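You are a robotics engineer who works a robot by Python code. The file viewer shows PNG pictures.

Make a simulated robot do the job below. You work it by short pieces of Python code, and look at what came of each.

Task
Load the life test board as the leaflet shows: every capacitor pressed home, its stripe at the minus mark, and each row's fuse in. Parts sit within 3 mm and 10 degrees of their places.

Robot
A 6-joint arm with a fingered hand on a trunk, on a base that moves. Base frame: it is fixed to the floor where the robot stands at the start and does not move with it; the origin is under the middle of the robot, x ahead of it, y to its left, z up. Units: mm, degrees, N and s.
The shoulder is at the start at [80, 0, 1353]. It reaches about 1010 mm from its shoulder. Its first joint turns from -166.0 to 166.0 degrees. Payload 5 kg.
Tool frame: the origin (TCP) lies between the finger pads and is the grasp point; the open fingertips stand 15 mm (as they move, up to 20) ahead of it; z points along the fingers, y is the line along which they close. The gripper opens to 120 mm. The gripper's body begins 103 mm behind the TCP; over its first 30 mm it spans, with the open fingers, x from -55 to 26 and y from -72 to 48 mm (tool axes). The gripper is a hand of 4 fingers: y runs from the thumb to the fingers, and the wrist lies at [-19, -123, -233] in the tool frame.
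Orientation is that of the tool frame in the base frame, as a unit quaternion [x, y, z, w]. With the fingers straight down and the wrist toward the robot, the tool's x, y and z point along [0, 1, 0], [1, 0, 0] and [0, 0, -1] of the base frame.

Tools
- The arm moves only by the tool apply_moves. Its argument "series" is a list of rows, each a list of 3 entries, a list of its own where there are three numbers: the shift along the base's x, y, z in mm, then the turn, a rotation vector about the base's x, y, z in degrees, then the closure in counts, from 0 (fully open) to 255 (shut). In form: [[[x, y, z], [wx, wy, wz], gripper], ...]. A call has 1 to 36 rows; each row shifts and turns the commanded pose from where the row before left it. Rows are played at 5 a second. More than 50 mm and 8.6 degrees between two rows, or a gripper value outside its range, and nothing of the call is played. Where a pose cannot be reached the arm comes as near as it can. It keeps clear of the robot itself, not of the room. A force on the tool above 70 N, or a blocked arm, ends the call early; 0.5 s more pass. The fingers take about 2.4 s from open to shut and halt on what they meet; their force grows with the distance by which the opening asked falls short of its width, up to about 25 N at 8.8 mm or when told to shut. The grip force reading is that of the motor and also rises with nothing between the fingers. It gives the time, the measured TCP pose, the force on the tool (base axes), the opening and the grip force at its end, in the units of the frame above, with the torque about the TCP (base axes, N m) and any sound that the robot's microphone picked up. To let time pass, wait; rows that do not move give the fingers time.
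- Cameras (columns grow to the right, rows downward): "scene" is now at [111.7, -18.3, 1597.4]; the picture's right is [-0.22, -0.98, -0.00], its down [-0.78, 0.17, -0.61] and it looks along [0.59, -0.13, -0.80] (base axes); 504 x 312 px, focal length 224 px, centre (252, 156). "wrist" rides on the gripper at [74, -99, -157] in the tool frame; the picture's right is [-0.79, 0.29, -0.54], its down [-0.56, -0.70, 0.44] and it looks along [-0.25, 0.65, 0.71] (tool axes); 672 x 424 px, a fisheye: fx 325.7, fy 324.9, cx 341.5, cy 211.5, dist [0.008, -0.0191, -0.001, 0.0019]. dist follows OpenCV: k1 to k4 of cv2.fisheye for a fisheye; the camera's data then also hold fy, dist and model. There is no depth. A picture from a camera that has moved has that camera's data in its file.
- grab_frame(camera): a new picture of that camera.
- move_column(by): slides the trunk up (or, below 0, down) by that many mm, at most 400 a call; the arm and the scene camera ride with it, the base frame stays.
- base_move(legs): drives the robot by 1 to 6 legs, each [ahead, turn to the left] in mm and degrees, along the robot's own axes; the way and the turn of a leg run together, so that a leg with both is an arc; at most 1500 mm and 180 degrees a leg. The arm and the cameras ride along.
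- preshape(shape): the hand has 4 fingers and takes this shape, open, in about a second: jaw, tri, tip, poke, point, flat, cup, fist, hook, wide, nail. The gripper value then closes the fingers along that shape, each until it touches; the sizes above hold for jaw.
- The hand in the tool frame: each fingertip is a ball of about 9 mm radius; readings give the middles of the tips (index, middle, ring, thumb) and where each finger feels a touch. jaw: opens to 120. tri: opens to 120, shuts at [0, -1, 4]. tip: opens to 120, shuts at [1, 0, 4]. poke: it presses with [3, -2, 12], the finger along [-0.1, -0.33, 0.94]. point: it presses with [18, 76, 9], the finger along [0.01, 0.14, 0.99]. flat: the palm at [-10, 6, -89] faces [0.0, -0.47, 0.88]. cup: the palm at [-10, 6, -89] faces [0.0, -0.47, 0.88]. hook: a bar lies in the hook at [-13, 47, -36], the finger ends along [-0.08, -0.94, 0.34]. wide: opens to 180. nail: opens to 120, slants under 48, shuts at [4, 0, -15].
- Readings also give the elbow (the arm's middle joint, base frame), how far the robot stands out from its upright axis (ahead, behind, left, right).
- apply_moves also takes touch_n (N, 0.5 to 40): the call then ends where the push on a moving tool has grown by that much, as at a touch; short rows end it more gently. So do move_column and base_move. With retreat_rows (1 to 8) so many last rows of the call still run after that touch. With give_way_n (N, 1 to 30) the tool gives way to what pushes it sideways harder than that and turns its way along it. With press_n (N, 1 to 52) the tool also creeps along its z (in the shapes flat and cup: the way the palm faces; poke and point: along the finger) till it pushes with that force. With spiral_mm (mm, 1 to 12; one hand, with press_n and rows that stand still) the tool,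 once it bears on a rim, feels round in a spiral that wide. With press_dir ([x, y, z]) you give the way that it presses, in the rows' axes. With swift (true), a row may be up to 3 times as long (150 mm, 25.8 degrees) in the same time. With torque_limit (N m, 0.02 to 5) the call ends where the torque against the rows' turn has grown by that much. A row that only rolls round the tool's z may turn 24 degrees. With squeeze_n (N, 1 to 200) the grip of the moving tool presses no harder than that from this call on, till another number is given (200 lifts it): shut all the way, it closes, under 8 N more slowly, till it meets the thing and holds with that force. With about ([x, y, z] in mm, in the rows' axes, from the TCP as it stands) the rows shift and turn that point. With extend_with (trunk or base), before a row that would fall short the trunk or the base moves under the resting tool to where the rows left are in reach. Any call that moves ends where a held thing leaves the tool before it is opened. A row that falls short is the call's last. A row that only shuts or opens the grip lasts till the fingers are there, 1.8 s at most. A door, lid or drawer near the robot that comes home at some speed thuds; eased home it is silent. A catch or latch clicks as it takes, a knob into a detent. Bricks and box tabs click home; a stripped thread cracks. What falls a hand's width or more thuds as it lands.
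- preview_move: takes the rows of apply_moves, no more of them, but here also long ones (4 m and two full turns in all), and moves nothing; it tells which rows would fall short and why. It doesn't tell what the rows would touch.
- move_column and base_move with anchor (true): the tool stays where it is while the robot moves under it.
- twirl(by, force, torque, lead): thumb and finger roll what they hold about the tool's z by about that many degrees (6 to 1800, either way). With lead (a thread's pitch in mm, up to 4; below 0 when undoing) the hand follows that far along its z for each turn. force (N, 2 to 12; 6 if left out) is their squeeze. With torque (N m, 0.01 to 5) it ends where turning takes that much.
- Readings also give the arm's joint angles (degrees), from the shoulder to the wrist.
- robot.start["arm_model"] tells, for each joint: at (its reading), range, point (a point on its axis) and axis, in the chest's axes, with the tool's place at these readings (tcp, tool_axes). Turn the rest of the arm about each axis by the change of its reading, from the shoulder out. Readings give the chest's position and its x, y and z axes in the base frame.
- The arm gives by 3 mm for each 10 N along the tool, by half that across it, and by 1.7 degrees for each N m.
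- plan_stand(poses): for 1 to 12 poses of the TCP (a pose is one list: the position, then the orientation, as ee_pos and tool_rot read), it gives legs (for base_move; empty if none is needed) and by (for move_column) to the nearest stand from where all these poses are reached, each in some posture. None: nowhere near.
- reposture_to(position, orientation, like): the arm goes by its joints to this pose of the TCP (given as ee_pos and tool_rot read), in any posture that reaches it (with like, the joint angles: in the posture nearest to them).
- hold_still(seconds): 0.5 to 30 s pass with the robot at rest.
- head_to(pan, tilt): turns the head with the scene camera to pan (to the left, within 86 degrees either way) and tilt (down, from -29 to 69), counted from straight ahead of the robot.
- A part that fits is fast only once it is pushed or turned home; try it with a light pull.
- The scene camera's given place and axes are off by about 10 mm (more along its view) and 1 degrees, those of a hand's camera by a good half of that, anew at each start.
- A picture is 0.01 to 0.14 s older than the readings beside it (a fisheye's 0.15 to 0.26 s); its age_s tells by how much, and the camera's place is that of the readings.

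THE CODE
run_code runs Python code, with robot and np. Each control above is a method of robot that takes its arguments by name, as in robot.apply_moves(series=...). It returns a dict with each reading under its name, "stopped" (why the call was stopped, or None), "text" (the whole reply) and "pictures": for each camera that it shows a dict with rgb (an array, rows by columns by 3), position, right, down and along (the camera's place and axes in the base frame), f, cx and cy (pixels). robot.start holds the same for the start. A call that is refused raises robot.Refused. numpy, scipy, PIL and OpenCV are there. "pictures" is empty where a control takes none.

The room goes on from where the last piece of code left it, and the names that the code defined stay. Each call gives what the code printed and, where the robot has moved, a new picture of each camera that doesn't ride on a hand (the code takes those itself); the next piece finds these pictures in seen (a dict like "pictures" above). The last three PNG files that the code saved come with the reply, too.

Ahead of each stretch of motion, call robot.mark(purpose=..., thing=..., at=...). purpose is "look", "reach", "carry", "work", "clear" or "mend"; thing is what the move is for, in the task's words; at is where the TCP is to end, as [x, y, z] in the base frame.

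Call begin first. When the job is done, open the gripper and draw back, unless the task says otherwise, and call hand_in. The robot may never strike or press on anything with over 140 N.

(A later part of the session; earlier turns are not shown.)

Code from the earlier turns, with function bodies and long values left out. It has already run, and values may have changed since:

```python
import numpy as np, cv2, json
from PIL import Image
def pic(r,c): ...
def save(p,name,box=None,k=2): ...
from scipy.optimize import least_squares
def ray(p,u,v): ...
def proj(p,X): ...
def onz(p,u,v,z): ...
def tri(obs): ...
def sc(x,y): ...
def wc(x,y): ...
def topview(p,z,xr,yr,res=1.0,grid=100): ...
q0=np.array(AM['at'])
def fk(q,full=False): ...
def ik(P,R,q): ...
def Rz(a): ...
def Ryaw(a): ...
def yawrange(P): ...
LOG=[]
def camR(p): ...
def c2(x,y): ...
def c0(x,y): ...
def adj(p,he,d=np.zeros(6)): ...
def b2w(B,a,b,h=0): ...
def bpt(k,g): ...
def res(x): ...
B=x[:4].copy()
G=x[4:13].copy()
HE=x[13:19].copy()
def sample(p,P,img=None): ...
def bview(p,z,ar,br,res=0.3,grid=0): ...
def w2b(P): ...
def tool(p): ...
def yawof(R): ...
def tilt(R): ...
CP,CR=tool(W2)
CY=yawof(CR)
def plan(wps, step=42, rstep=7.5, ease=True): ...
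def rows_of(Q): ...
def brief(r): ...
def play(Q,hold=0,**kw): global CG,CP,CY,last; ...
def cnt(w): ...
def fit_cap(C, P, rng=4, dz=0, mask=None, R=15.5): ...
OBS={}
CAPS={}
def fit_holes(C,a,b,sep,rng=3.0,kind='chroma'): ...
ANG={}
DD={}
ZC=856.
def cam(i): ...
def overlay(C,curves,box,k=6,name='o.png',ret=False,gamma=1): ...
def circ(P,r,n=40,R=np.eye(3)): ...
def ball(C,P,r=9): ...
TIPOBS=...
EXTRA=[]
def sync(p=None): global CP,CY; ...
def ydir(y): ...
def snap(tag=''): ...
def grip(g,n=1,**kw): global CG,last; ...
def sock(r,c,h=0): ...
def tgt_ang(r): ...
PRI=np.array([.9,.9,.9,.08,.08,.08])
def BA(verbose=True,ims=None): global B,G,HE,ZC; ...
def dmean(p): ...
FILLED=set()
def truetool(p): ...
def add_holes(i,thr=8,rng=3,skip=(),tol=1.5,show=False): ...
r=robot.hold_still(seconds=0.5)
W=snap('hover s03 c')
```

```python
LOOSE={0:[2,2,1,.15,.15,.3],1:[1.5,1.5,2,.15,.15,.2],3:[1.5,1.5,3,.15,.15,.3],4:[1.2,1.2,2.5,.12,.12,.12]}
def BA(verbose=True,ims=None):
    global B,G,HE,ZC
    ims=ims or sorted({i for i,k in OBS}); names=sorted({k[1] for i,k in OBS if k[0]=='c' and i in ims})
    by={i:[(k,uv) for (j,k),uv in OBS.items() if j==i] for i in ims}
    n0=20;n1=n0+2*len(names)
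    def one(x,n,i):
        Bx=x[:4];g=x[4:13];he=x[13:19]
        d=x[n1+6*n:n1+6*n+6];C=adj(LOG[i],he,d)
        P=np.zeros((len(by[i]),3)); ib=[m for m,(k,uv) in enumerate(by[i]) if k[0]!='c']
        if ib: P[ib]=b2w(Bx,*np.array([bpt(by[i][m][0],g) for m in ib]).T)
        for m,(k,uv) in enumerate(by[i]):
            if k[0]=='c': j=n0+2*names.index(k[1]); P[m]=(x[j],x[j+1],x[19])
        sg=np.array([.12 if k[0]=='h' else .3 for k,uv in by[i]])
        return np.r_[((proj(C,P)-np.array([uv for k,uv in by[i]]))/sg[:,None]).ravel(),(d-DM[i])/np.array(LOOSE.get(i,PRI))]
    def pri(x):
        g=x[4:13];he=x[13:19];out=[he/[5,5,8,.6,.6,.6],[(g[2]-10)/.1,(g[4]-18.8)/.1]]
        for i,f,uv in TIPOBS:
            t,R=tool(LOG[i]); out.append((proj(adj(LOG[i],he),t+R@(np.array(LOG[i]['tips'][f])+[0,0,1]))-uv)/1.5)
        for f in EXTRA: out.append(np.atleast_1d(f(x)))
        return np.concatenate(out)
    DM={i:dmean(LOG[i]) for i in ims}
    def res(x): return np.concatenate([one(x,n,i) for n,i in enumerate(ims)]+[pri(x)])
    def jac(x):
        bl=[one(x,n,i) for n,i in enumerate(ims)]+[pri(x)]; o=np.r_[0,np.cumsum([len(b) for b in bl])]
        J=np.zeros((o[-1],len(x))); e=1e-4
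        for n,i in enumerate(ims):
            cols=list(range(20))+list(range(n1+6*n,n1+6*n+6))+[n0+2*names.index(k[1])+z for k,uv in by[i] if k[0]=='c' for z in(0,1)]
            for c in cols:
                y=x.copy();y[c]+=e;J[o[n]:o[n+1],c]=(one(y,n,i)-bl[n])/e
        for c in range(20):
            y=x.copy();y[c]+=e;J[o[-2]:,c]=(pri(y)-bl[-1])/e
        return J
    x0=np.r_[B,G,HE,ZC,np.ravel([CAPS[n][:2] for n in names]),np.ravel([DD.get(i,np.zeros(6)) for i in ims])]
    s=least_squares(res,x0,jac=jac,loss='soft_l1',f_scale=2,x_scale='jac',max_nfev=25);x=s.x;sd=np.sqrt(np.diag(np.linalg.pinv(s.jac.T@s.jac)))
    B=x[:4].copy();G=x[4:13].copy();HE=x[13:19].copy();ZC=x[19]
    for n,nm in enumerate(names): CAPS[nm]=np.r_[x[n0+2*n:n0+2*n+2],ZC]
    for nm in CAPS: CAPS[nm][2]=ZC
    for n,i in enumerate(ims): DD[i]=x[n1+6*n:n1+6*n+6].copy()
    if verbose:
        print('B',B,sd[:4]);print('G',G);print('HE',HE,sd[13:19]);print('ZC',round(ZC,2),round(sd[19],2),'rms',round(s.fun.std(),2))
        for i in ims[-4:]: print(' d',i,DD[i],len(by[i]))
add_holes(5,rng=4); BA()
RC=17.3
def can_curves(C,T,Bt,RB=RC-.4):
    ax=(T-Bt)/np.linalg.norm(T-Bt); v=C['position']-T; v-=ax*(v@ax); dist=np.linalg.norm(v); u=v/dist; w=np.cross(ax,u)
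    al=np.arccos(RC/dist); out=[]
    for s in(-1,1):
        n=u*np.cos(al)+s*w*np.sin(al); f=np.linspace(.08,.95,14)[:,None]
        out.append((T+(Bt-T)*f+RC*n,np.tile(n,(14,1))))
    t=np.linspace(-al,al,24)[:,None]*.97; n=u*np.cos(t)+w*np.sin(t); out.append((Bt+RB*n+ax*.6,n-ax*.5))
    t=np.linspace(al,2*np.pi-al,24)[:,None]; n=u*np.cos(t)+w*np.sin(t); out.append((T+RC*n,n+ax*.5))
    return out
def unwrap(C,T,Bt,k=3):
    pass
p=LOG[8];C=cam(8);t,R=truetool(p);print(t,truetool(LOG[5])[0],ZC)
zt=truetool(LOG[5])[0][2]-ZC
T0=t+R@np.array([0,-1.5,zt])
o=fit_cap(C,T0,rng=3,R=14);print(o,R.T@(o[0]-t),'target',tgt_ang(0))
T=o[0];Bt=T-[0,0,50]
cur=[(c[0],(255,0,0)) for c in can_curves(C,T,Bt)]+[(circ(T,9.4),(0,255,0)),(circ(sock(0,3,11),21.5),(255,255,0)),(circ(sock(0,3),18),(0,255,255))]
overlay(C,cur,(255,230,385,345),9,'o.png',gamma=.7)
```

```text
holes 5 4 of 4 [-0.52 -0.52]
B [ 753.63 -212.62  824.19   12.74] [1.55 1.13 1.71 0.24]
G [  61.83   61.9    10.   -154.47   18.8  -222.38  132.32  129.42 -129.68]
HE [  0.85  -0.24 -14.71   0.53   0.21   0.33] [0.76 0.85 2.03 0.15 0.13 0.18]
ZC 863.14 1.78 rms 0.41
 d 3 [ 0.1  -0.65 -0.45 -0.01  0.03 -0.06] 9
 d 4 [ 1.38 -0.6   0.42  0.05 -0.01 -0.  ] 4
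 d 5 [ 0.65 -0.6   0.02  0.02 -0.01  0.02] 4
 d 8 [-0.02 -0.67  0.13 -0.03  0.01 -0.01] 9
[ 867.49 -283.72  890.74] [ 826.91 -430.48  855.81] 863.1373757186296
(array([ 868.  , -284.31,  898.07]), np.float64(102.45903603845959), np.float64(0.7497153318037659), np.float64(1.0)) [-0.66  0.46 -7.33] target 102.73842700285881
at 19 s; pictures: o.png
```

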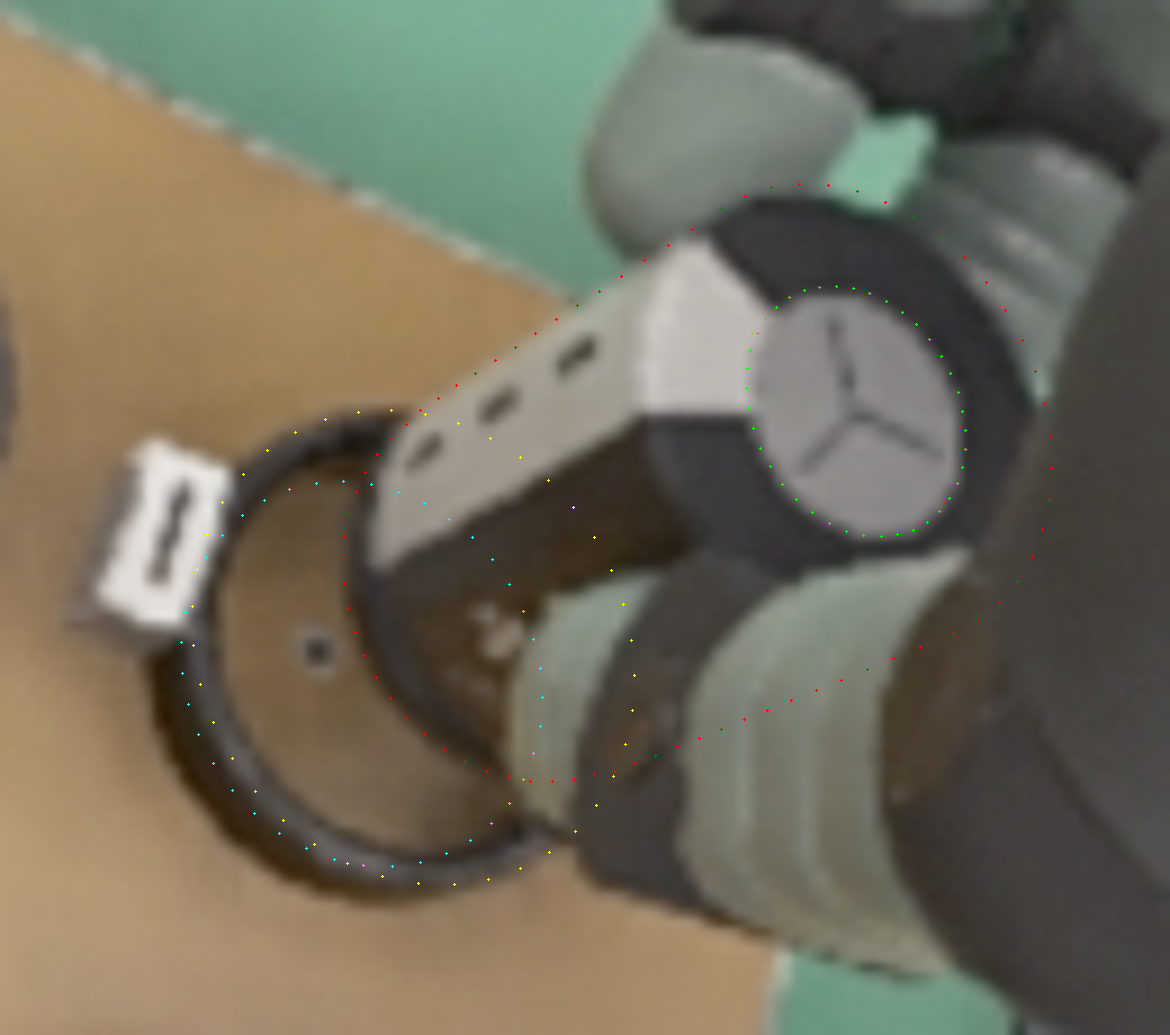

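```python
S=sock(0,3); d=S-T; d[2]=0; print(d)
P1=CP+d+[0,0,-7]; P2=P1+[0,0,-19]
Q=np.vstack([plan([(P1,CY+.3,255)],step=8,ease=False)])
Q=np.vstack([Q,[np.r_[P1+(P2-P1)*f,CY+.3,255] for f in np.linspace(0,1,7)[1:]]])
robot.mark(purpose='work',thing='black capacitor',at=[float(P2[0]),float(P2[1]),867])
r=play(Q,hold=0,touch_n=6)
print(r['text']); print(CP)
```

```text
[-3.37  1.69  0.  ]
t 21.0 ee [864.5, -282.2, 870.8] F [0.6, 0.1, 0.7] T [0.04, -0.1, -0.02] w 22.4 gf 24.8 stop stopped in row 7: the force on the tool changed by as much as was asked; the commanded pose now lies on the row's line, as far along as the tool got
   > touch: [[7.5, 15.0, 4.6], [-8.7, 16.5, 4.6], -, [0.1, -17.7, 2.8]]
   > stopped in row 7: the force on the tool changed by as much as was asked; the commanded pose now lies on the row's line, as far along as the tool got
time: 21.0
ee_pos: [864.5, -282.2, 870.8]
tool_rot: [0.67, 0.742, 0.0, 0.001]
ft_force: [0.6, 0.1, 0.7]
wrist_torque: [0.04, -0.1, -0.02]
gripper_width: 22.4
grasp_force: 24.8
shape: tri
fingertips: [[11.0, 18.7, 4.9], [-10.5, 20.7, 5.2], [-34.5, -4.9, -77.4], [0.5, -24.9, 3.2]]
touch: [[7.5, 15.0, 4.6], [-8.7, 16.5, 4.6], -, [0.1, -17.7, 2.8]]
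joint angles: [20.9, 11.4, 0.0, 96.0, 7.7, -71.0, -12.3]
elbow: [411.1, -274.6, 1044.4]
joints allow a turn about the tool's z of: [160.0, -120.0]
trunk travel left (down, up): [-711.0, 129.0]
robot x, y, heading: [215.1, -281.9, 14.8]
stands out: [695.0, 296.0, 338.0, 338.0]
chest position: [214.1, -283.5, 1432.5]
chest axes: [[0.9682, 0.2502, 0.0001], [-0.2502, 0.9682, 0.0], [-0.0001, 0.0, 1.0]]
head pan, tilt: [-12.6, 52.7]
stopped in row 7: the force on the tool changed by as much as was asked; the commanded pose now lies on the row's line, as far along as the tool got
[ 862.74 -281.75  862.  ]
at 21 s; pictures: scene
```

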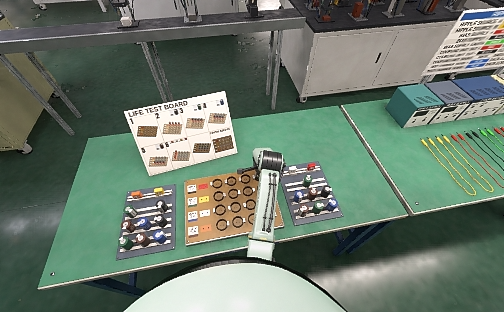

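```python
def locate(W,skip=(),rng=3):
    # camera pose of one picture from the board's holes and the standing capacitors, model fixed
    i=W['i']; DD[i]=dmean(W); add_holes(i,rng=rng,skip=skip,tol=2)
    ob=[(k,uv) for (j,k),uv in OBS.items() if j==i]
    if not ob: return
    P=np.array([CAPS[k[1]] if k[0]=='c' else b2w(B,*bpt(k,G)) for k,uv in ob]); U=np.array([uv for k,uv in ob]); dm=dmean(W)
    f=lambda d: np.r_[((proj(adj(W,HE,d),P)-U)/.15).ravel(),(d-dm)/PRI]
    s=least_squares(f,dm,loss='soft_l1',f_scale=2); DD[i]=s.x; print('  d',s.x,'rms px',round(.15*s.fun[:-6].std(),2))
W=snap('touch s03'); locate(W,skip=[(0,3)]); C=cam(W['i']); t,R=truetool(W); print(t)
o=fit_cap(C,t+R@np.array([0,-1,zt]),rng=3,R=14);print(o,R.T@(o[0]-t),o[0]-sock(0,3))
T=o[0];Bt=T-[0,0,50]
cur=[(c[0],(255,0,0)) for c in can_curves(C,T,Bt)]+[(circ(T,9.4),(0,255,0)),(circ(sock(0,3,11),21.5),(255,255,0))]
overlay(C,cur,(255,230,385,345),9,'o.png',gamma=.7)
```

```text
holes 9 9 of 9 [-0.05 -1.26]
  d [ 1.66  0.25  0.38  0.   -0.03 -0.04] rms px 0.06
[ 864.98 -282.18  871.12]
(array([ 866.27, -282.67,  878.45]), np.float64(104.05910260610929), np.float64(0.7561360982132156), np.float64(1.0)) [-0.63  1.24 -7.33] [ 1.63 -0.05 54.26]
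at 21 s; pictures: o.png
```

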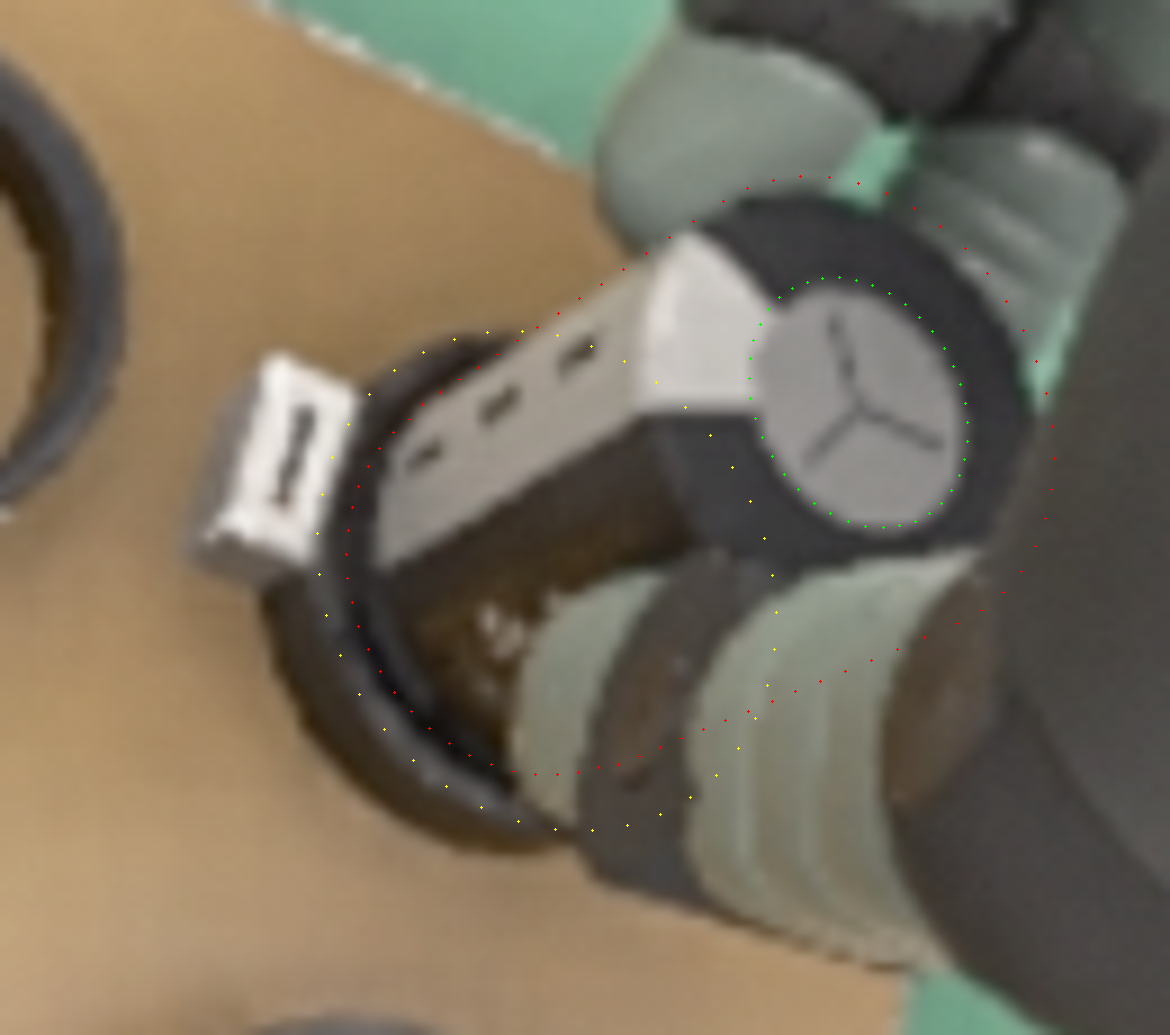

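```python
CP=t.copy()
r=robot.apply_moves(series=[[[-0.8,0,0],[0,0,0],255]]+[[[0,0,0],[0,0,0],255]]*4,press_n=16); last=r; print(r['text'])
W=snap('press s03'); locate(W,skip=[(0,3)]); C=cam(W['i']); t,R=truetool(W); print(t)
o=fit_cap(C,t+R@np.array([0,-1,zt]),rng=3,R=14);print(o,R.T@(o[0]-t),o[0]-sock(0,3))
T=o[0];Bt=T-[0,0,50]
cur=[(c[0],(255,0,0)) for c in can_curves(C,T,Bt)]+[(circ(T,9.4),(0,255,0)),(circ(sock(0,3,11),21.5),(255,255,0))]
overlay(C,cur,(255,230,385,345),9,'o.png',gamma=.7)
```

```text
time: 22.2
ee_pos: [864.7, -280.6, 866.5]
tool_rot: [0.671, 0.742, 0.001, 0.002]
ft_force: [0.0, 0.3, 9.4]
mean force: [0.54, 0.81, 9.58]
wrist_torque: [0.03, -0.01, 0.02]
gripper_width: 22.5
grasp_force: 24.9
shape: tri
fingertips: [[11.0, 18.7, 4.9], [-10.5, 20.7, 5.2], [-34.5, -4.9, -77.4], [0.5, -24.9, 3.2]]
touch: [[7.5, 15.1, 5.2], [-8.7, 16.0, 5.1], -, [-0.5, -16.6, 3.4]]
joint angles: [20.9, 11.1, 0.0, 95.3, 7.8, -69.8, -12.5]
elbow: [407.0, -276.2, 1038.1]
joints allow a turn about the tool's z of: [150.0, -120.0]
trunk travel left (down, up): [-711.0, 129.0]
robot x, y, heading: [215.1, -281.9, 14.8]
stands out: [695.0, 296.0, 338.0, 338.0]
chest position: [213.7, -282.5, 1432.7]
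chest axes: [[0.9682, 0.2502, 0.0005], [-0.2502, 0.9682, -0.0002], [-0.0006, 0.0, 1.0]]
head pan, tilt: [-12.6, 52.7]
heard: snap
holes 10 9 of 9 [-0.59 -0.78]
  d [ 1.15 -0.59  2.84 -0.   -0.05  0.03] rms px 0.05
[ 864.35 -281.7   868.27]
(array([ 866.04, -282.15,  875.59]), np.float64(104.7751805319524), np.float64(0.7607125749612984), np.float64(1.0)) [-0.63  1.69 -7.31] [ 1.41  0.46 51.4 ]
at 22 s; pictures: scene, o.png
```

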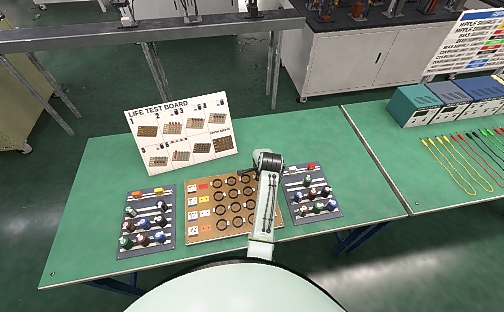

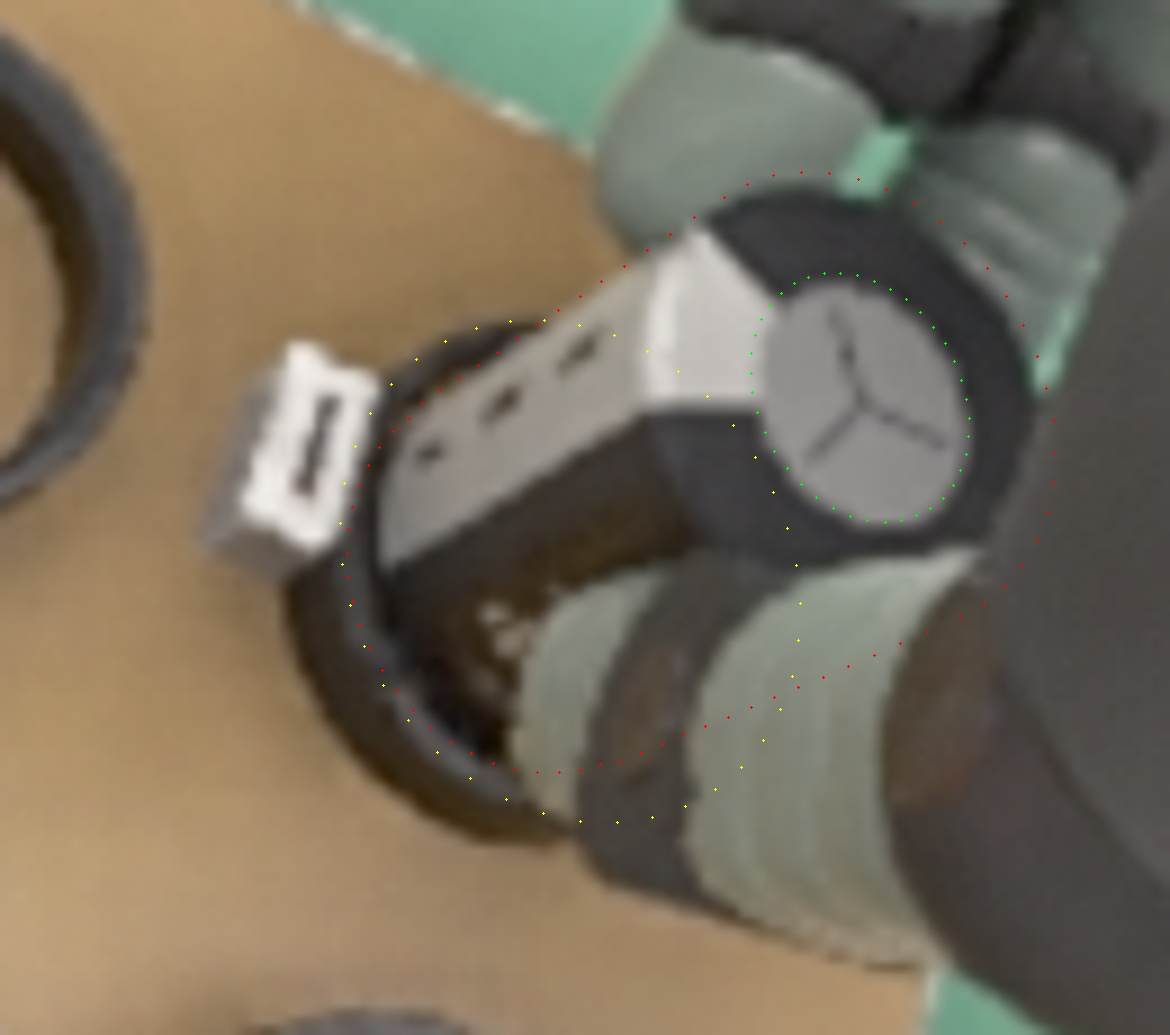

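```python
r=robot.apply_moves(series=[[[0,0,0],[0,0,0],255]]*4,press_n=16); last=r; brief(r)
W=snap('press2 s03'); locate(W,skip=[(0,3)]); C=cam(W['i']); t,R=truetool(W); print(t)
for h in (49,50,51,52):
    o=fit_cap(C,sock(0,3,h),rng=3,R=14);print(h,o[1:3],R.T@(o[0]-t),o[0]-sock(0,3))
```

```text
t 23.1 ee [864.7, -280.8, 866.0] F [-1.2, 0.6, 15.6] T [0.03, 0.0, -0.02] w 22.6 gf 24.9 stop None
   > mean force: [-0.7, 0.1, 13.79]
   > touch: [[8.5, 14.6, 4.4], [-9.2, 16.2, 3.1], -, [-0.1, -17.1, 2.8]]
holes 11 9 of 9 [-0.98  0.19]
  d [ 0.16 -1.04  0.85  0.02 -0.01 -0.03] rms px 0.06
[ 864.45 -281.9   865.34]
49 (np.float64(103.88268212953272), np.float64(0.7522033359079906)) [-0.71  1.24 -7.84] [ 1.04  0.14 49.  ]
50 (np.float64(103.7514737233883), np.float64(0.7436999701836651)) [-0.23  0.53 -8.85] [ 0.28  0.55 50.  ]
51 (np.float64(104.14624454823802), np.float64(0.7352540344697095)) [ 0.31 -0.08 -9.86] [-0.39  1.03 51.  ]
52 (np.float64(104.17964692706022), np.float64(0.7265875167843225)) [  0.79  -0.76 -10.86] [-1.12  1.44 52.  ]
at 23 s; pictures: scene
```

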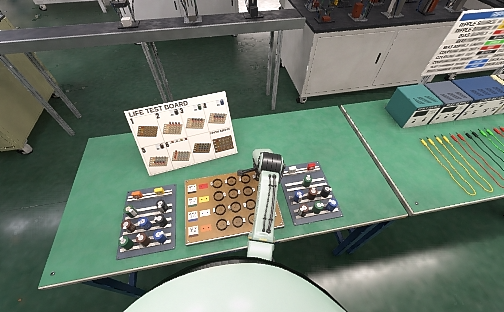

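```python
FILLED.add((0,3))
p=LOG[4];C=adj(p,HE);t,R=tool(p)
def to_plane(u,v,x0):
    d=R.T@ray(C,u,v);o=R.T@(C['position']-t);s=(x0-o[0])/d[0];return o+s*d,s
for nm,x0,prs in [('thumb',0,[((440,575),(410,700)),((510,562),(450,750)),((600,557),(580,790)),((680,520),(690,805))]),('index',11,[((490,205),(600,270)),((540,120),(650,205)),((600,40),(720,140))])]:
    for a,b in prs:
        a=np.array(a)/5+[230,190]-.5;b=np.array(b)/5+[230,190]-.5;m=(a+b)/2
        X,s=to_plane(*m,x0);print(nm,X,'dia',np.linalg.norm(a-b)/325*s)
CAPS['R12']=CAPS['R11']+(CAPS['R22']-CAPS['R21']); CAPS['L20']=CAPS['L21']+(CAPS['L10']-CAPS['L11'])
ims=[]
for i in (3,4,5,8,11):
    C=cam(i);a,b,h=w2b(CAPS['R12']);ims.append(bview(C,ZC,(a-25,a+25),(b-25,b+25),.2)[:250,:250]); print(i,proj(C,CAPS['R12']),fit_cap(C,CAPS['R12'],rng=1.5))
Image.fromarray(np.hstack(ims)).save('o.png')
save(LOG[11],'w.png')
```

```text
thumb [  0.   -24.06  22.02] dia 17.52890552218049
thumb [  0.   -30.98   3.26] dia 24.653554383073264
thumb [  0.   -39.37 -24.97] dia 25.391512899114563
thumb [  0.   -42.01 -42.8 ] dia 28.296463151867556
index [11.   31.6   5.49] dia 18.267855083739523
index [11.   41.83 -2.38] dia 19.93060520471147
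index [ 11.    47.97 -15.75] dia 21.902824882106987
3 [436.47 324.47] (array([ 789.31, -560.96,  863.14]), np.float64(277.86770396868184), np.float64(0.5294227992446684), np.float64(1.0))
4 [475.55 306.31] (array([ 793.47, -561.33,  863.14]), np.float64(260.58487745175483), np.float64(0.9249426930453559), np.float64(1.0))
5 [475.41 305.8 ] (array([ 793.65, -561.52,  863.14]), np.float64(260.82643405485874), np.float64(0.9145460534059769), np.float64(1.0))
8 [503.54 472.32] (array([ 833.44, -539.18,  863.14]), np.float64(207.36059314217357), np.float64(0.4379575781153846), np.float64(1.0))
11 [525.33 471.02] (array([ 796.56, -561.04,  863.14]), np.float64(116.65112590349247), np.float64(0.398088842412316), np.float64(1.0))
at 23 s; pictures: o.png, w.png
```

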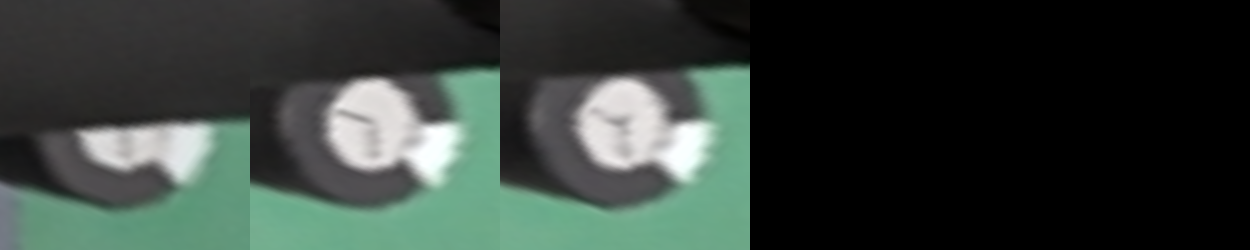

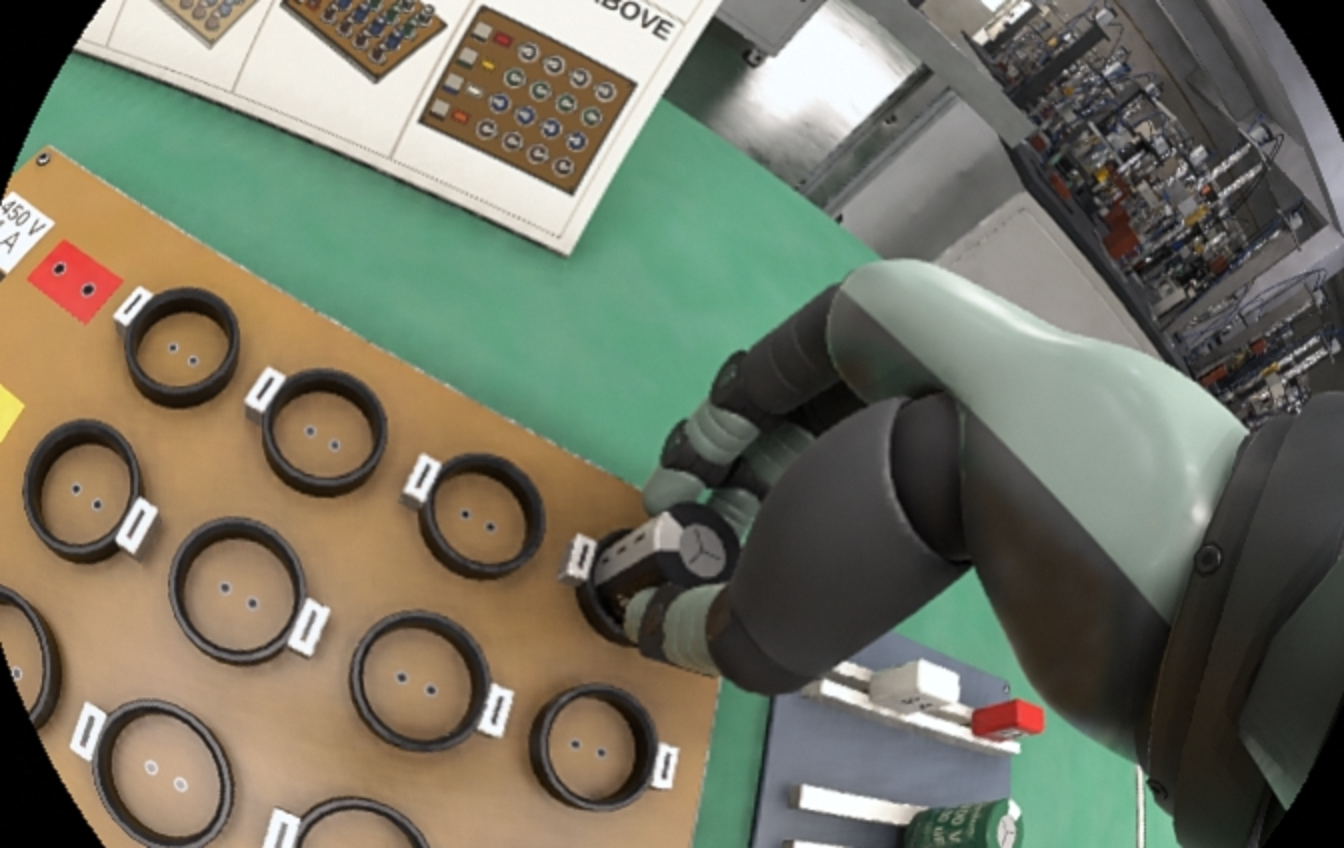

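```python
import itertools, functools
COL={'R00':0,'R12':0,'L02':0,'L12':0,'R01':1,'R21':1,'L00':1,'L20':1,'R10':2,'R22':2,'L11':2,'L22':2,'R11':3,'R20':3,'L10':3,'L21':3}
STR={'R12':260.7,'L20':60.}
for nm in CAPS:
    v=[a for (i,n),a in ANG.items() if n==nm]
    if v: STR[nm]=float(np.mean(v))
for i in (4,5):
    o=fit_cap(cam(i),CAPS['R12'],rng=1.5); OBS[(i,('c','R12'))]=proj(cam(i),o[0])
CAPS['R12']=o[0].copy()
print(STR)
INTRAY=set(COL)-{'R00'}
def handpts(yf):
    ch=[[(11,yf,5,9),(12.5,yf+17,-14,10.5),(14,yf+24,-42,11)],[(-11,yf,5,9),(-11,yf+21,-10,10.5),(-10,yf+32,-36,11)],[(0,-yf,3,9),(0,-yf-3,-3,11.5),(0,-yf-9,-25,12.5),(0,-yf-12,-43,14)]]
    return np.vstack([np.linspace(a,b,7) for c in ch for a,b in zip(c[:-1],c[1:])])
def clear1(dxy,yaw,yf,ztop,rad=17.3):
    H=handpts(yf); q=(Ryaw(yaw).T@np.r_[dxy,0])[:2]
    h=np.maximum(np.hypot(H[:,0]-q[0],H[:,1]-q[1])-rad,0); v=np.maximum(ztop-H[:,2],0)
    return (np.hypot(h,v)-H[:,3]).min()
ZT=-4.
YAWS=np.arange(-170,200,5.)
CH=np.array([214.2,-283.5,1432.5]);CHR=Rz(14.5)
def reach_ok(P):
    out=np.ones(len(YAWS),bool)
    for z in (860,936):
        Pc=CHR.T@(np.r_[P[:2],z]-CH); az=np.degrees(np.arctan2(Pc[1],Pc[0]-80)); k0=int(np.argmin(abs(YAWS-14.5-az)))
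        qi=q0.copy(); qi[0]=-az; qi[4]=0; qi[6]=0; qi[5]=-90
        qc,ok=ik(Pc,Ryaw(YAWS[k0]-14.5),qi); m=np.zeros(len(YAWS),bool)
        for s in(-1,1):
            q=qc;k=k0
            while 0<=k<len(YAWS):
                q,ok=ik(Pc,Ryaw(YAWS[k]-14.5),q)
                if not ok or q[5]<-110 or q[3]<22 or abs(q[6])>160: break
                m[k]=True;k+=s
        out&=m
    return out
REACH={nm:reach_ok(CAPS[nm]) for nm in COL}
REACH.update({(r,c):reach_ok(sock(r,c)) for r in range(4) for c in range(4)})
for k,v in REACH.items(): print(k,YAWS[v].min(),YAWS[v].max(),end=' | ')
print()
for th in range(0,181,15): print(th,[round(clear1(d*ydir(0)[:2],s*th,30,ZT),1) for d in(60,86) for s in(-1,1)],round(clear1(62*ydir(0)[:2],th,28,ZT),1))
```

```text
{'R12': 260.7, 'L20': 60.0, 'R00': 65.1003945210128, 'R01': 346.67335646746943, 'R10': 201.67674077501428, 'R11': 347.6525101224422, 'R20': 126.00846046064376, 'R21': 280.0939124932704, 'R22': 59.67356190847627, 'L00': 244.0128796515365, 'L02': 187.52289970558002, 'L10': 190.76476540820235, 'L11': 121.8200982762022, 'L12': 92.73789886735607, 'L21': 56.86145279183413, 'L22': 304.2346200239157}
R00 -95.0 70.0 | R12 -115.0 65.0 | L02 -35.0 130.0 | L12 -25.0 120.0 | R01 -110.0 80.0 | R21 -100.0 45.0 | L00 -45.0 145.0 | L20 -15.0 140.0 | R10 -95.0 55.0 | R22 -110.0 50.0 | L11 -25.0 130.0 | L22 -15.0 115.0 | R11 -105.0 60.0 | R20 -90.0 45.0 | L10 -25.0 145.0 | L21 -15.0 130.0 | (0, 0) -60.0 105.0 | (0, 1) -70.0 95.0 | (0, 2) -75.0 90.0 | (0, 3) -85.0 90.0 | (1, 0) -55.0 90.0 | (1, 1) -60.0 85.0 | (1, 2) -70.0 80.0 | (1, 3) -75.0 75.0 | (2, 0) -45.0 85.0 | (2, 1) -55.0 75.0 | (2, 2) -65.0 70.0 | (2, 3) -70.0 65.0 | (3, 0) -40.0 80.0 | (3, 1) -50.0 70.0 | (3, 2) -60.0 60.0 | (3, 3) -70.0 55.0 | 
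0 [np.float64(-7.7), np.float64(-7.7), np.float64(9.8), np.float64(9.8)] -5.9
15 [np.float64(-7.2), np.float64(-9.0), np.float64(11.9), np.float64(7.2)] -8.4
30 [np.float64(-4.9), np.float64(-6.6), np.float64(15.3), np.float64(12.7)] -4.7
45 [np.float64(3.6), np.float64(4.2), np.float64(23.9), np.float64(23.5)] 5.6
60 [np.float64(14.1), np.float64(14.6), np.float64(35.2), np.float64(36.2)] 16.1
75 [np.float64(22.8), np.float64(22.8), np.float64(46.0), np.float64(46.2)] 24.0
90 [np.float64(31.2), np.float64(31.2), np.float64(54.5), np.float64(54.5)] 31.9
105 [np.float64(31.7), np.float64(31.7), np.float64(55.0), np.float64(55.0)] 32.9
120 [np.float64(23.2), np.float64(23.2), np.float64(46.1), np.float64(46.1)] 24.8
135 [np.float64(14.4), np.float64(14.4), np.float64(37.3), np.float64(37.3)] 16.6
150 [np.float64(6.2), np.float64(6.2), np.float64(29.6), np.float64(29.6)] 9.0
165 [np.float64(-0.1), np.float64(-0.1), np.float64(24.2), np.float64(24.2)] 3.4
180 [np.float64(-2.6), np.float64(-2.6), np.float64(22.2), np.float64(22.2)] 1.3
at 23 s; pictures: none, as the robot has not moved
```

```python
def wrap(a): return (a+180)%360-180
@functools.lru_cache(None)
def ctab(dx,dy,yf):
    return np.array([clear1(np.array([dx,dy],float),y,yf,ZT) for y in YAWS])
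def clr(P,others,yf):
    out=np.full(len(YAWS),40.)
    for O in others:
        d=O[:2]-P[:2]
        if np.hypot(*d)<100: out=np.minimum(out,ctab(round(d[0]),round(d[1]),yf))
    return out
def pen(c,w): return w*(np.maximum(7-c,0)**2+20*np.maximum(2.5-c,0)**2)
def tcost(P,Q_,dy): return np.sqrt((np.linalg.norm(P[:2]-Q_[:2])/42)**2+(dy/7.5)**2)
def solve(start,yaw0,intray,filled,rows):
    beam={(frozenset(intray),frozenset(filled),None):(np.array([yaw0]),np.array([0.]),[[]],start)}
    for row in rows:
        while True:
            new={}
            for (tr,fl,_),(ys,cs,hs,pos) in beam.items():
                for nm in [n for n in tr if COL[n]==row]:
                    cg=clr(CAPS[nm],[CAPS[n] for n in tr if n!=nm],30)
                    M=cs[:,None]+tcost(pos,CAPS[nm],YAWS[None]-ys[:,None]); bi=M.argmin(0); base=M.min(0)+pen(cg,.25)+1e4*~REACH[nm]
                    for c in range(4):
                        if (row,c) in fl: continue
                        S=sock(row,c); cp=clr(S,[sock(*f) for f in fl],28)
                        d0=wrap(tgt_ang(row)-STR[nm])
                        for d in (d0,d0-360*np.sign(d0)):
                            yp=YAWS+d; cpi=np.interp(yp,YAWS,cp); ok=np.interp(yp,YAWS,REACH[(row,c)]*1.,left=0,right=0)>.99
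                            tot=base+pen(cpi,.12)+1e4*~ok+tcost(CAPS[nm],S,d)
                            k=np.where(tot<5e3)[0]
                            if not len(k): continue
                            key=(tr-{nm},fl|{(row,c)},(row,c))
                            e=new.setdefault(key,[[],[],[],S])
                            for j in k:
                                e[0].append(yp[j]);e[1].append(tot[j]);e[2].append(hs[bi[j]]+[(nm,(row,c),YAWS[j],round(yp[j],1),round(cg[j],1),round(cpi[j],1))])
            if not new: break
            beam={}
            for key,e in new.items():
                o=np.argsort(e[1]); seen_=set(); keep=[]
                for j in o:
                    b_=int(e[0][j]//5)
                    if b_ not in seen_: seen_.add(b_); keep.append(j)
                beam[key]=(np.array(e[0])[keep],np.array(e[1])[keep],[e[2][j] for j in keep],e[3])
    best=min(((cs.min(),hs[cs.argmin()]) for ys,cs,hs,pos in beam.values()),key=lambda x:x[0])
    return best
c,PLAN=solve(CP,CY,INTRAY,FILLED,[0,1,2,3]); print(c)
for s in PLAN: print(s[0],s[1],[float(v) for v in s[2:]])
```

```text
331.78937629755114
R12 (0, 1) [-110.0, 92.0, 7.1, 40.0]
L02 (0, 2) [105.0, 20.2, 22.5, 27.8]
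L12 (0, 0) [40.0, 50.0, 6.3, 20.7]
L00 (1, 0) [40.0, 78.7, 7.1, 18.8]
L20 (1, 2) [70.0, -67.3, 7.1, 20.2]
R21 (1, 3) [-35.0, -32.4, 2.6, 5.3]
R01 (1, 1) [35.0, -28.9, 3.9, 3.2]
R22 (2, 3) [15.0, 58.1, 21.8, 5.3]
R10 (2, 0) [55.0, -43.9, 14.9, 13.0]
L11 (2, 1) [-25.0, -44.1, 11.2, 9.7]
L10 (3, 1) [-25.0, 67.0, 40.0, 10.4]
L21 (3, 3) [65.0, -69.1, 9.8, 27.5]
R20 (3, 0) [-80.0, 76.7, 27.1, 7.1]
R11 (3, 2) [60.0, -4.9, 40.0, 14.1]
at 23 s; pictures: none, as the robot has not moved
```

```python
YAWS=np.arange(-200,230,5.); ctab.cache_clear()
def reach_ok(P,dz=0,zs=(860,934)):
    out=np.ones(len(YAWS),bool)
    for z in zs:
        Pc=CHR.T@(np.r_[P[:2],z]-CH-[0,0,dz]); az=np.degrees(np.arctan2(Pc[1],Pc[0]-80)); k0=int(np.argmin(abs(YAWS-14.5-az)))
        qi=q0.copy(); qi[0]=-az; qi[4]=0; qi[6]=0; qi[5]=-90
        qc,ok=ik(Pc,Ryaw(YAWS[k0]-14.5),qi); m=np.zeros(len(YAWS),bool)
        for s in(-1,1):
            q=qc;k=k0
            while 0<=k<len(YAWS):
                q,ok=ik(Pc,Ryaw(YAWS[k]-14.5),q)
                if not ok or q[5]<-111 or q[3]<20 or abs(q[6])>162: break
                m[k]=True;k+=s
        out&=m
    return out
RE={}
for dz in (0,60,110):
    R_={nm:reach_ok(CAPS[nm],dz) for nm in COL}; R_.update({(r,c):reach_ok(sock(r,c),dz) for r in range(4) for c in range(4)}); RE[dz]=R_
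for k in RE[0]: print(k,[(int(YAWS[RE[dz][k]].min()),int(YAWS[RE[dz][k]].max())) if RE[dz][k].any() else None for dz in RE])
for dz in (60,110):
    REACH=RE[dz]; c,PL=solve(CP,CY,INTRAY,FILLED,[0,1,2,3]); print(dz,c,len(PL))
    for s in PL: print(s[0],s[1],[float(v) for v in s[2:]])
```

```text
R00 [(-100, 75), (-120, 90), (-125, 75)]
R12 [(-120, 70), (-145, 65), (-130, 50)]
L02 [(-40, 130), (-60, 155), (-70, 135)]
L12 [(-30, 125), (-45, 140), (-60, 165)]
R01 [(-110, 85), (-130, 70), (-115, 55)]
R21 [(-105, 45), (-120, 65), (-135, 85)]
L00 [(-50, 145), (-45, 130), (-30, 115)]
L20 [(-20, 145), (-35, 165), (-55, 165)]
R10 [(-95, 60), (-110, 75), (-125, 100)]
R22 [(-115, 50), (-130, 75), (-155, 65)]
L11 [(-30, 135), (-45, 155), (-65, 155)]
L22 [(-20, 120), (-35, 135), (-45, 150)]
R11 [(-105, 60), (-125, 85), (-145, 75)]
R20 [(-95, 45), (-110, 65), (-120, 80)]
L10 [(-30, 150), (-50, 155), (-45, 140)]
L21 [(-15, 130), (-30, 150), (-45, 170)]
(0, 0) [(-65, 105), (-85, 130), (-95, 110)]
(0, 1) [(-70, 100), (-90, 125), (-100, 105)]
(0, 2) [(-80, 95), (-95, 115), (-105, 95)]
(0, 3) [(-85, 95), (-110, 100), (-105, 85)]
(1, 0) [(-55, 95), (-70, 110), (-85, 135)]
(1, 1) [(-60, 85), (-75, 105), (-90, 125)]
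(1, 2) [(-70, 80), (-85, 100), (-100, 120)]
(1, 3) [(-80, 75), (-95, 95), (-110, 115)]
(2, 0) [(-50, 85), (-60, 100), (-75, 115)]
(2, 1) [(-55, 80), (-70, 95), (-85, 110)]
(2, 2) [(-65, 70), (-80, 85), (-90, 100)]
(2, 3) [(-75, 65), (-90, 80), (-100, 95)]
(3, 0) [(-45, 80), (-55, 95), (-70, 110)]
(3, 1) [(-55, 70), (-65, 85), (-80, 100)]
(3, 2) [(-65, 65), (-75, 80), (-90, 90)]
(3, 3) [(-75, 55), (-85, 70), (-100, 85)]
60 728.481624810222 15
R12 (0, 1) [-110.0, 92.0, 7.1, 40.0]
L02 (0, 2) [110.0, 25.2, 19.3, 25.2]
L12 (0, 0) [45.0, 55.0, 8.8, 17.9]
L20 (1, 1) [70.0, -67.3, 7.1, 20.2]
R01 (1, 3) [-15.0, -78.9, 6.7, 32.6]
R21 (1, 2) [-30.0, -27.4, 3.5, 2.3]
L00 (1, 0) [40.0, 78.7, 7.1, 6.3]
L22 (2, 1) [135.0, -66.5, -5.5, 19.8]
L11 (2, 0) [-15.0, -34.1, 6.1, 3.2]
R22 (2, 3) [20.0, 63.1, 18.7, 9.0]
R10 (2, 2) [70.0, -28.9, 7.8, 3.2]
R11 (3, 3) [-20.0, -84.9, 23.9, 35.7]
R20 (3, 2) [-80.0, 76.7, 40.0, 7.1]
L21 (3, 0) [90.0, -44.1, 14.6, 13.1]
L10 (3, 1) [-35.0, 57.0, 40.0, 3.4]
110 358.006637096616 15
R12 (0, 1) [-110.0, 92.0, 7.1, 40.0]
L02 (0, 2) [105.0, 20.2, 22.5, 27.8]
L12 (0, 0) [40.0, 50.0, 6.3, 20.7]
L00 (1, 0) [40.0, 78.7, 7.1, 18.8]
L20 (1, 2) [70.0, -67.3, 7.1, 20.2]
R01 (1, 3) [-40.0, -103.9, 20.5, 7.4]
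R21 (1, 1) [-35.0, -32.4, 2.6, 3.5]
L22 (2, 0) [-45.0, 113.5, 6.9, 34.0]
R10 (2, 1) [65.0, -33.9, 10.5, 6.4]
L11 (2, 2) [-35.0, -54.1, 12.4, 5.7]
R22 (2, 3) [-80.0, -36.9, 36.3, 8.3]
R11 (3, 3) [-30.0, -94.9, 22.8, 31.0]
R20 (3, 2) [-90.0, 66.7, 40.0, 10.3]
L21 (3, 0) [85.0, -49.1, 11.6, 15.0]
L10 (3, 1) [-35.0, 57.0, 40.0, 3.4]
at 23 s; pictures: none, as the robot has not moved
```

```python
REACH=RE[110]; c,PLAN=solve(CP,CY,INTRAY,FILLED,[0,1,2,3])
robot.mark(purpose='clear',thing='black capacitor',at=[864.5,-282,975])
g=int(round(cnt(40)))
r=robot.apply_moves(series=[[[0,0,4.5],[0,0,0],g],[[0,0,0],[0,0,0],g]]); CG=g; brief(r); print(r['fingertips'])
r=robot.move_column(by=110); last=r; brief(r); print(r['trunk travel left (down, up)'],r['chest position'])
CP=np.array([864.4,-281.9,865.3+110])*.5+.5*np.array(r['ee_pos'])
W=snap('up s03'); save(W,'w.png')
def hover_path(nm,yaw,zc=908):
    P=CAPS[nm].copy(); H=np.r_[P[:2],ZC+24]; d=H-CP; d[2]=0; u=d/np.linalg.norm(d)
    wps=[]
    if CP[2]<zc-5: wps+=[(np.r_[CP[:2],CP[2]+26],CY,CG),(np.r_[CP[:2]+u[:2]*12,zc],CY+.06*(yaw-CY),CG)]
    wps+=[(np.r_[H[:2]-u[:2]*14,zc-4],yaw-.05*(yaw-CY),cnt(43)),(H,yaw,cnt(43))]
    return plan(wps,step=44,rstep=8)
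Q=hover_path('R12',-110.); print(len(Q),robot.preview_move(series=rows_of(Q))['text'])
```

```text
t 24.0 ee [863.7, -282.5, 861.8] F [0.9, 1.0, 0.3] T [0.03, -0.01, 0.05] w 29.7 gf 0.1 stop None
   > touch: [[6.6, 15.9, 4.8], [-8.2, 16.7, 4.7], -, -]
[[12.0, 21.6, 4.6], [-10.3, 23.9, 4.9], [-34.5, -4.9, -77.4], [0.1, -27.3, 3.3]]
t 25.8 ee [861.3, -281.7, 970.6] F [-0.6, -1.0, 0.6] T [-0.04, -0.01, -0.01] w 42.5 gf 0.0 stop None
[-821.0, 19.0] [214.8, -282.6, 1542.0]
17 every row is in reach
fingertips at the last pose, as now bent (base frame): [[794.0, -593.0, 882.0], [773.0, -585.0, 882.0], [766.0, -543.0, 952.0], [804.0, -533.0, 883.0]]
at 26 s; pictures: scene, w.png
```

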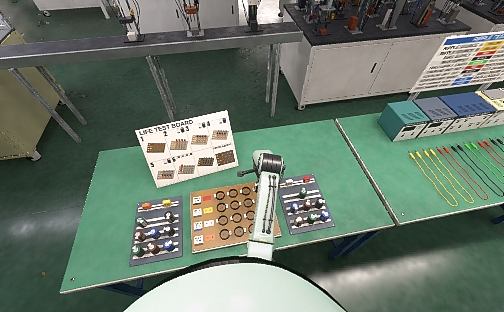

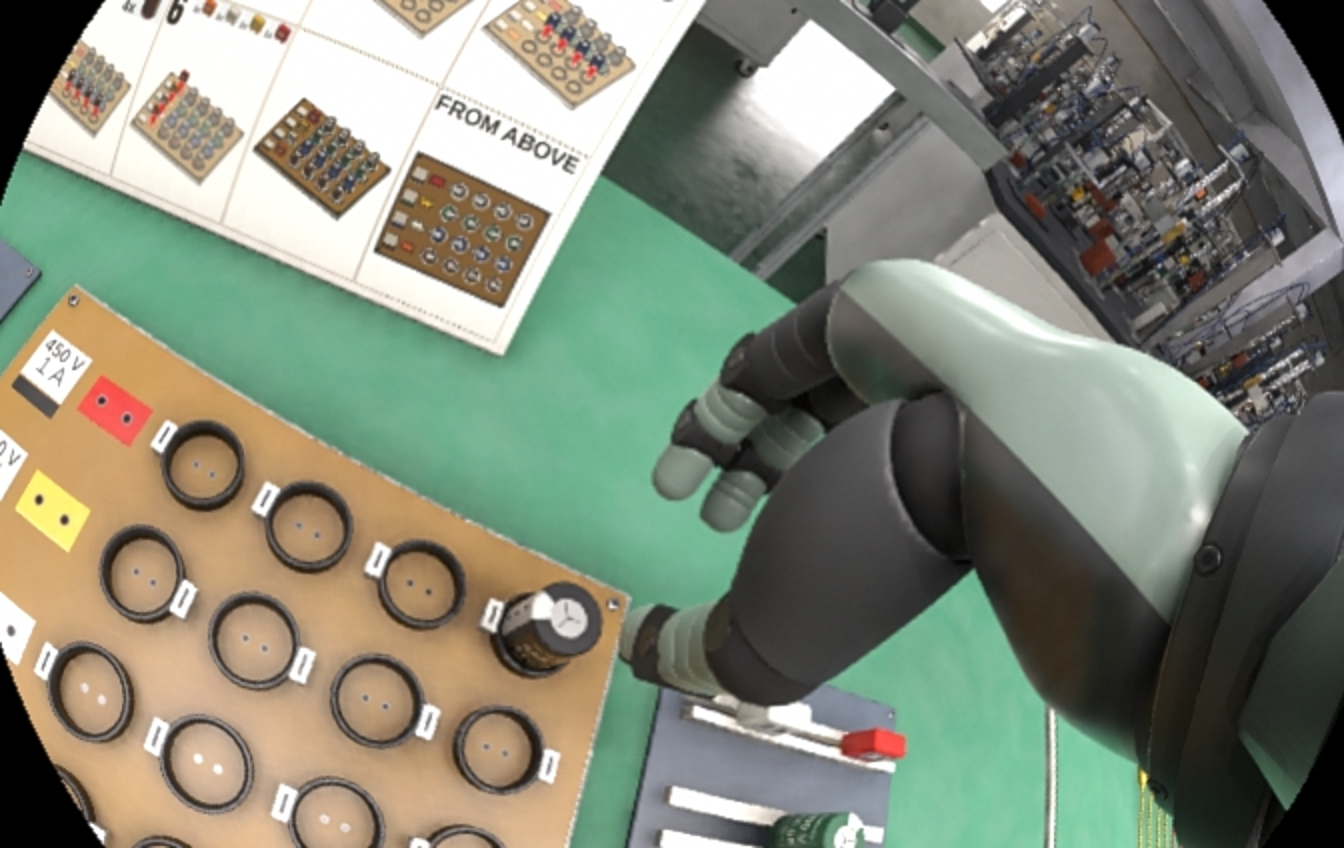

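```python
def play(Q,hold=0,**kw):
    global CP,CY,CG,last
    rows=rows_of(Q); rows+= [[[0,0,0],[0,0,0],rows[-1][2]]]*hold
    r=robot.apply_moves(series=rows,**kw); last=r
    CP=Q[-1,:3].copy();CY=Q[-1,3];CG=Q[-1,4]
    brief(r); return r
def see_caps(W,names,thr=.82):
    C=adj(W,HE,DD.get(W['i'],dmean(W))); n=0
    for nm in names:
        uv=proj(C,CAPS[nm])
        if not(12<uv[0]<660 and 12<uv[1]<412): continue
        o=fit_cap(C,CAPS[nm],rng=3)
        if o is None: continue
        if o[2]>thr and np.linalg.norm(o[0]-CAPS[nm])<6:
            OBS[(W['i'],('c',nm))]=proj(C,o[0]);ANG[(W['i'],nm)]=o[1];n+=1
            print('  cap',nm,(o[0]-CAPS[nm])[:2],round(o[1],1),'was',round(STR.get(nm,0),1),round(o[2],2))
def look_pick(nm):
    global CP
    W=snap('hover '+nm); i=W['i']; DD[i]=dmean(W)
    see_caps(W,sorted(INTRAY)); locate(W)
    C=cam(i); t,R=truetool(W)
    o=fit_cap(C,CAPS[nm],rng=3,R=14)
    print(nm,'at',o[0],'model',CAPS[nm],'stripe',round(o[1],1),'was',round(STR[nm],1),'score',round(o[2],2),'| tool',t,'cmd',CP,'yaw',round(yawof(R),2),round(CY,2),tilt(R))
    cur=[(circ(o[0],9.4,24),(0,255,0)),(circ(o[0],17,36),(255,255,0)),(o[0]+np.outer(np.arange(10,18),ydir(o[1])),(255,0,0))]
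    a=overlay(C,cur,(265,230,385,350),5,ret=True,gamma=.8); b=np.array(Image.fromarray(W['rgb']).resize((951,600),Image.BICUBIC))
    Image.fromarray(np.hstack([b,a])).save('o.png')
    return W,o
robot.mark(purpose='reach',thing='black capacitor',at=[float(v) for v in CAPS['R12']-[0,0,4]])
r=play(Q,hold=3); print(r['joint angles'])
W,o=look_pick('R12')
```

```text
t 29.7 ee [794.7, -559.5, 887.7] F [0.4, 0.0, -0.2] T [-0.04, -0.02, -0.01] w 43.6 gf 0.1 stop None
   > mean force: [-0.04, 0.15, 0.13]
[33.1, 27.2, 0.0, 56.2, -36.9, -85.7, 95.1]
  cap R01 [ 0.67 -0.68] 345.7 was 346.7 0.89
  cap R11 [ 0.02 -0.54] 347.2 was 347.7 0.9
  d [ 0.13  0.75 -0.39  0.02 -0.01  0.07] rms px 0.13
R12 at [ 794.63 -561.89  863.14] model [ 793.65 -561.52  863.14] stripe 258.9 was 260.7 score 0.75 | tool [ 792.49 -559.18  885.28] cmd [ 793.65 -561.52  887.14] yaw -110.0 -110.0 [0.29 0.06]
at 30 s; pictures: scene, o.png
```

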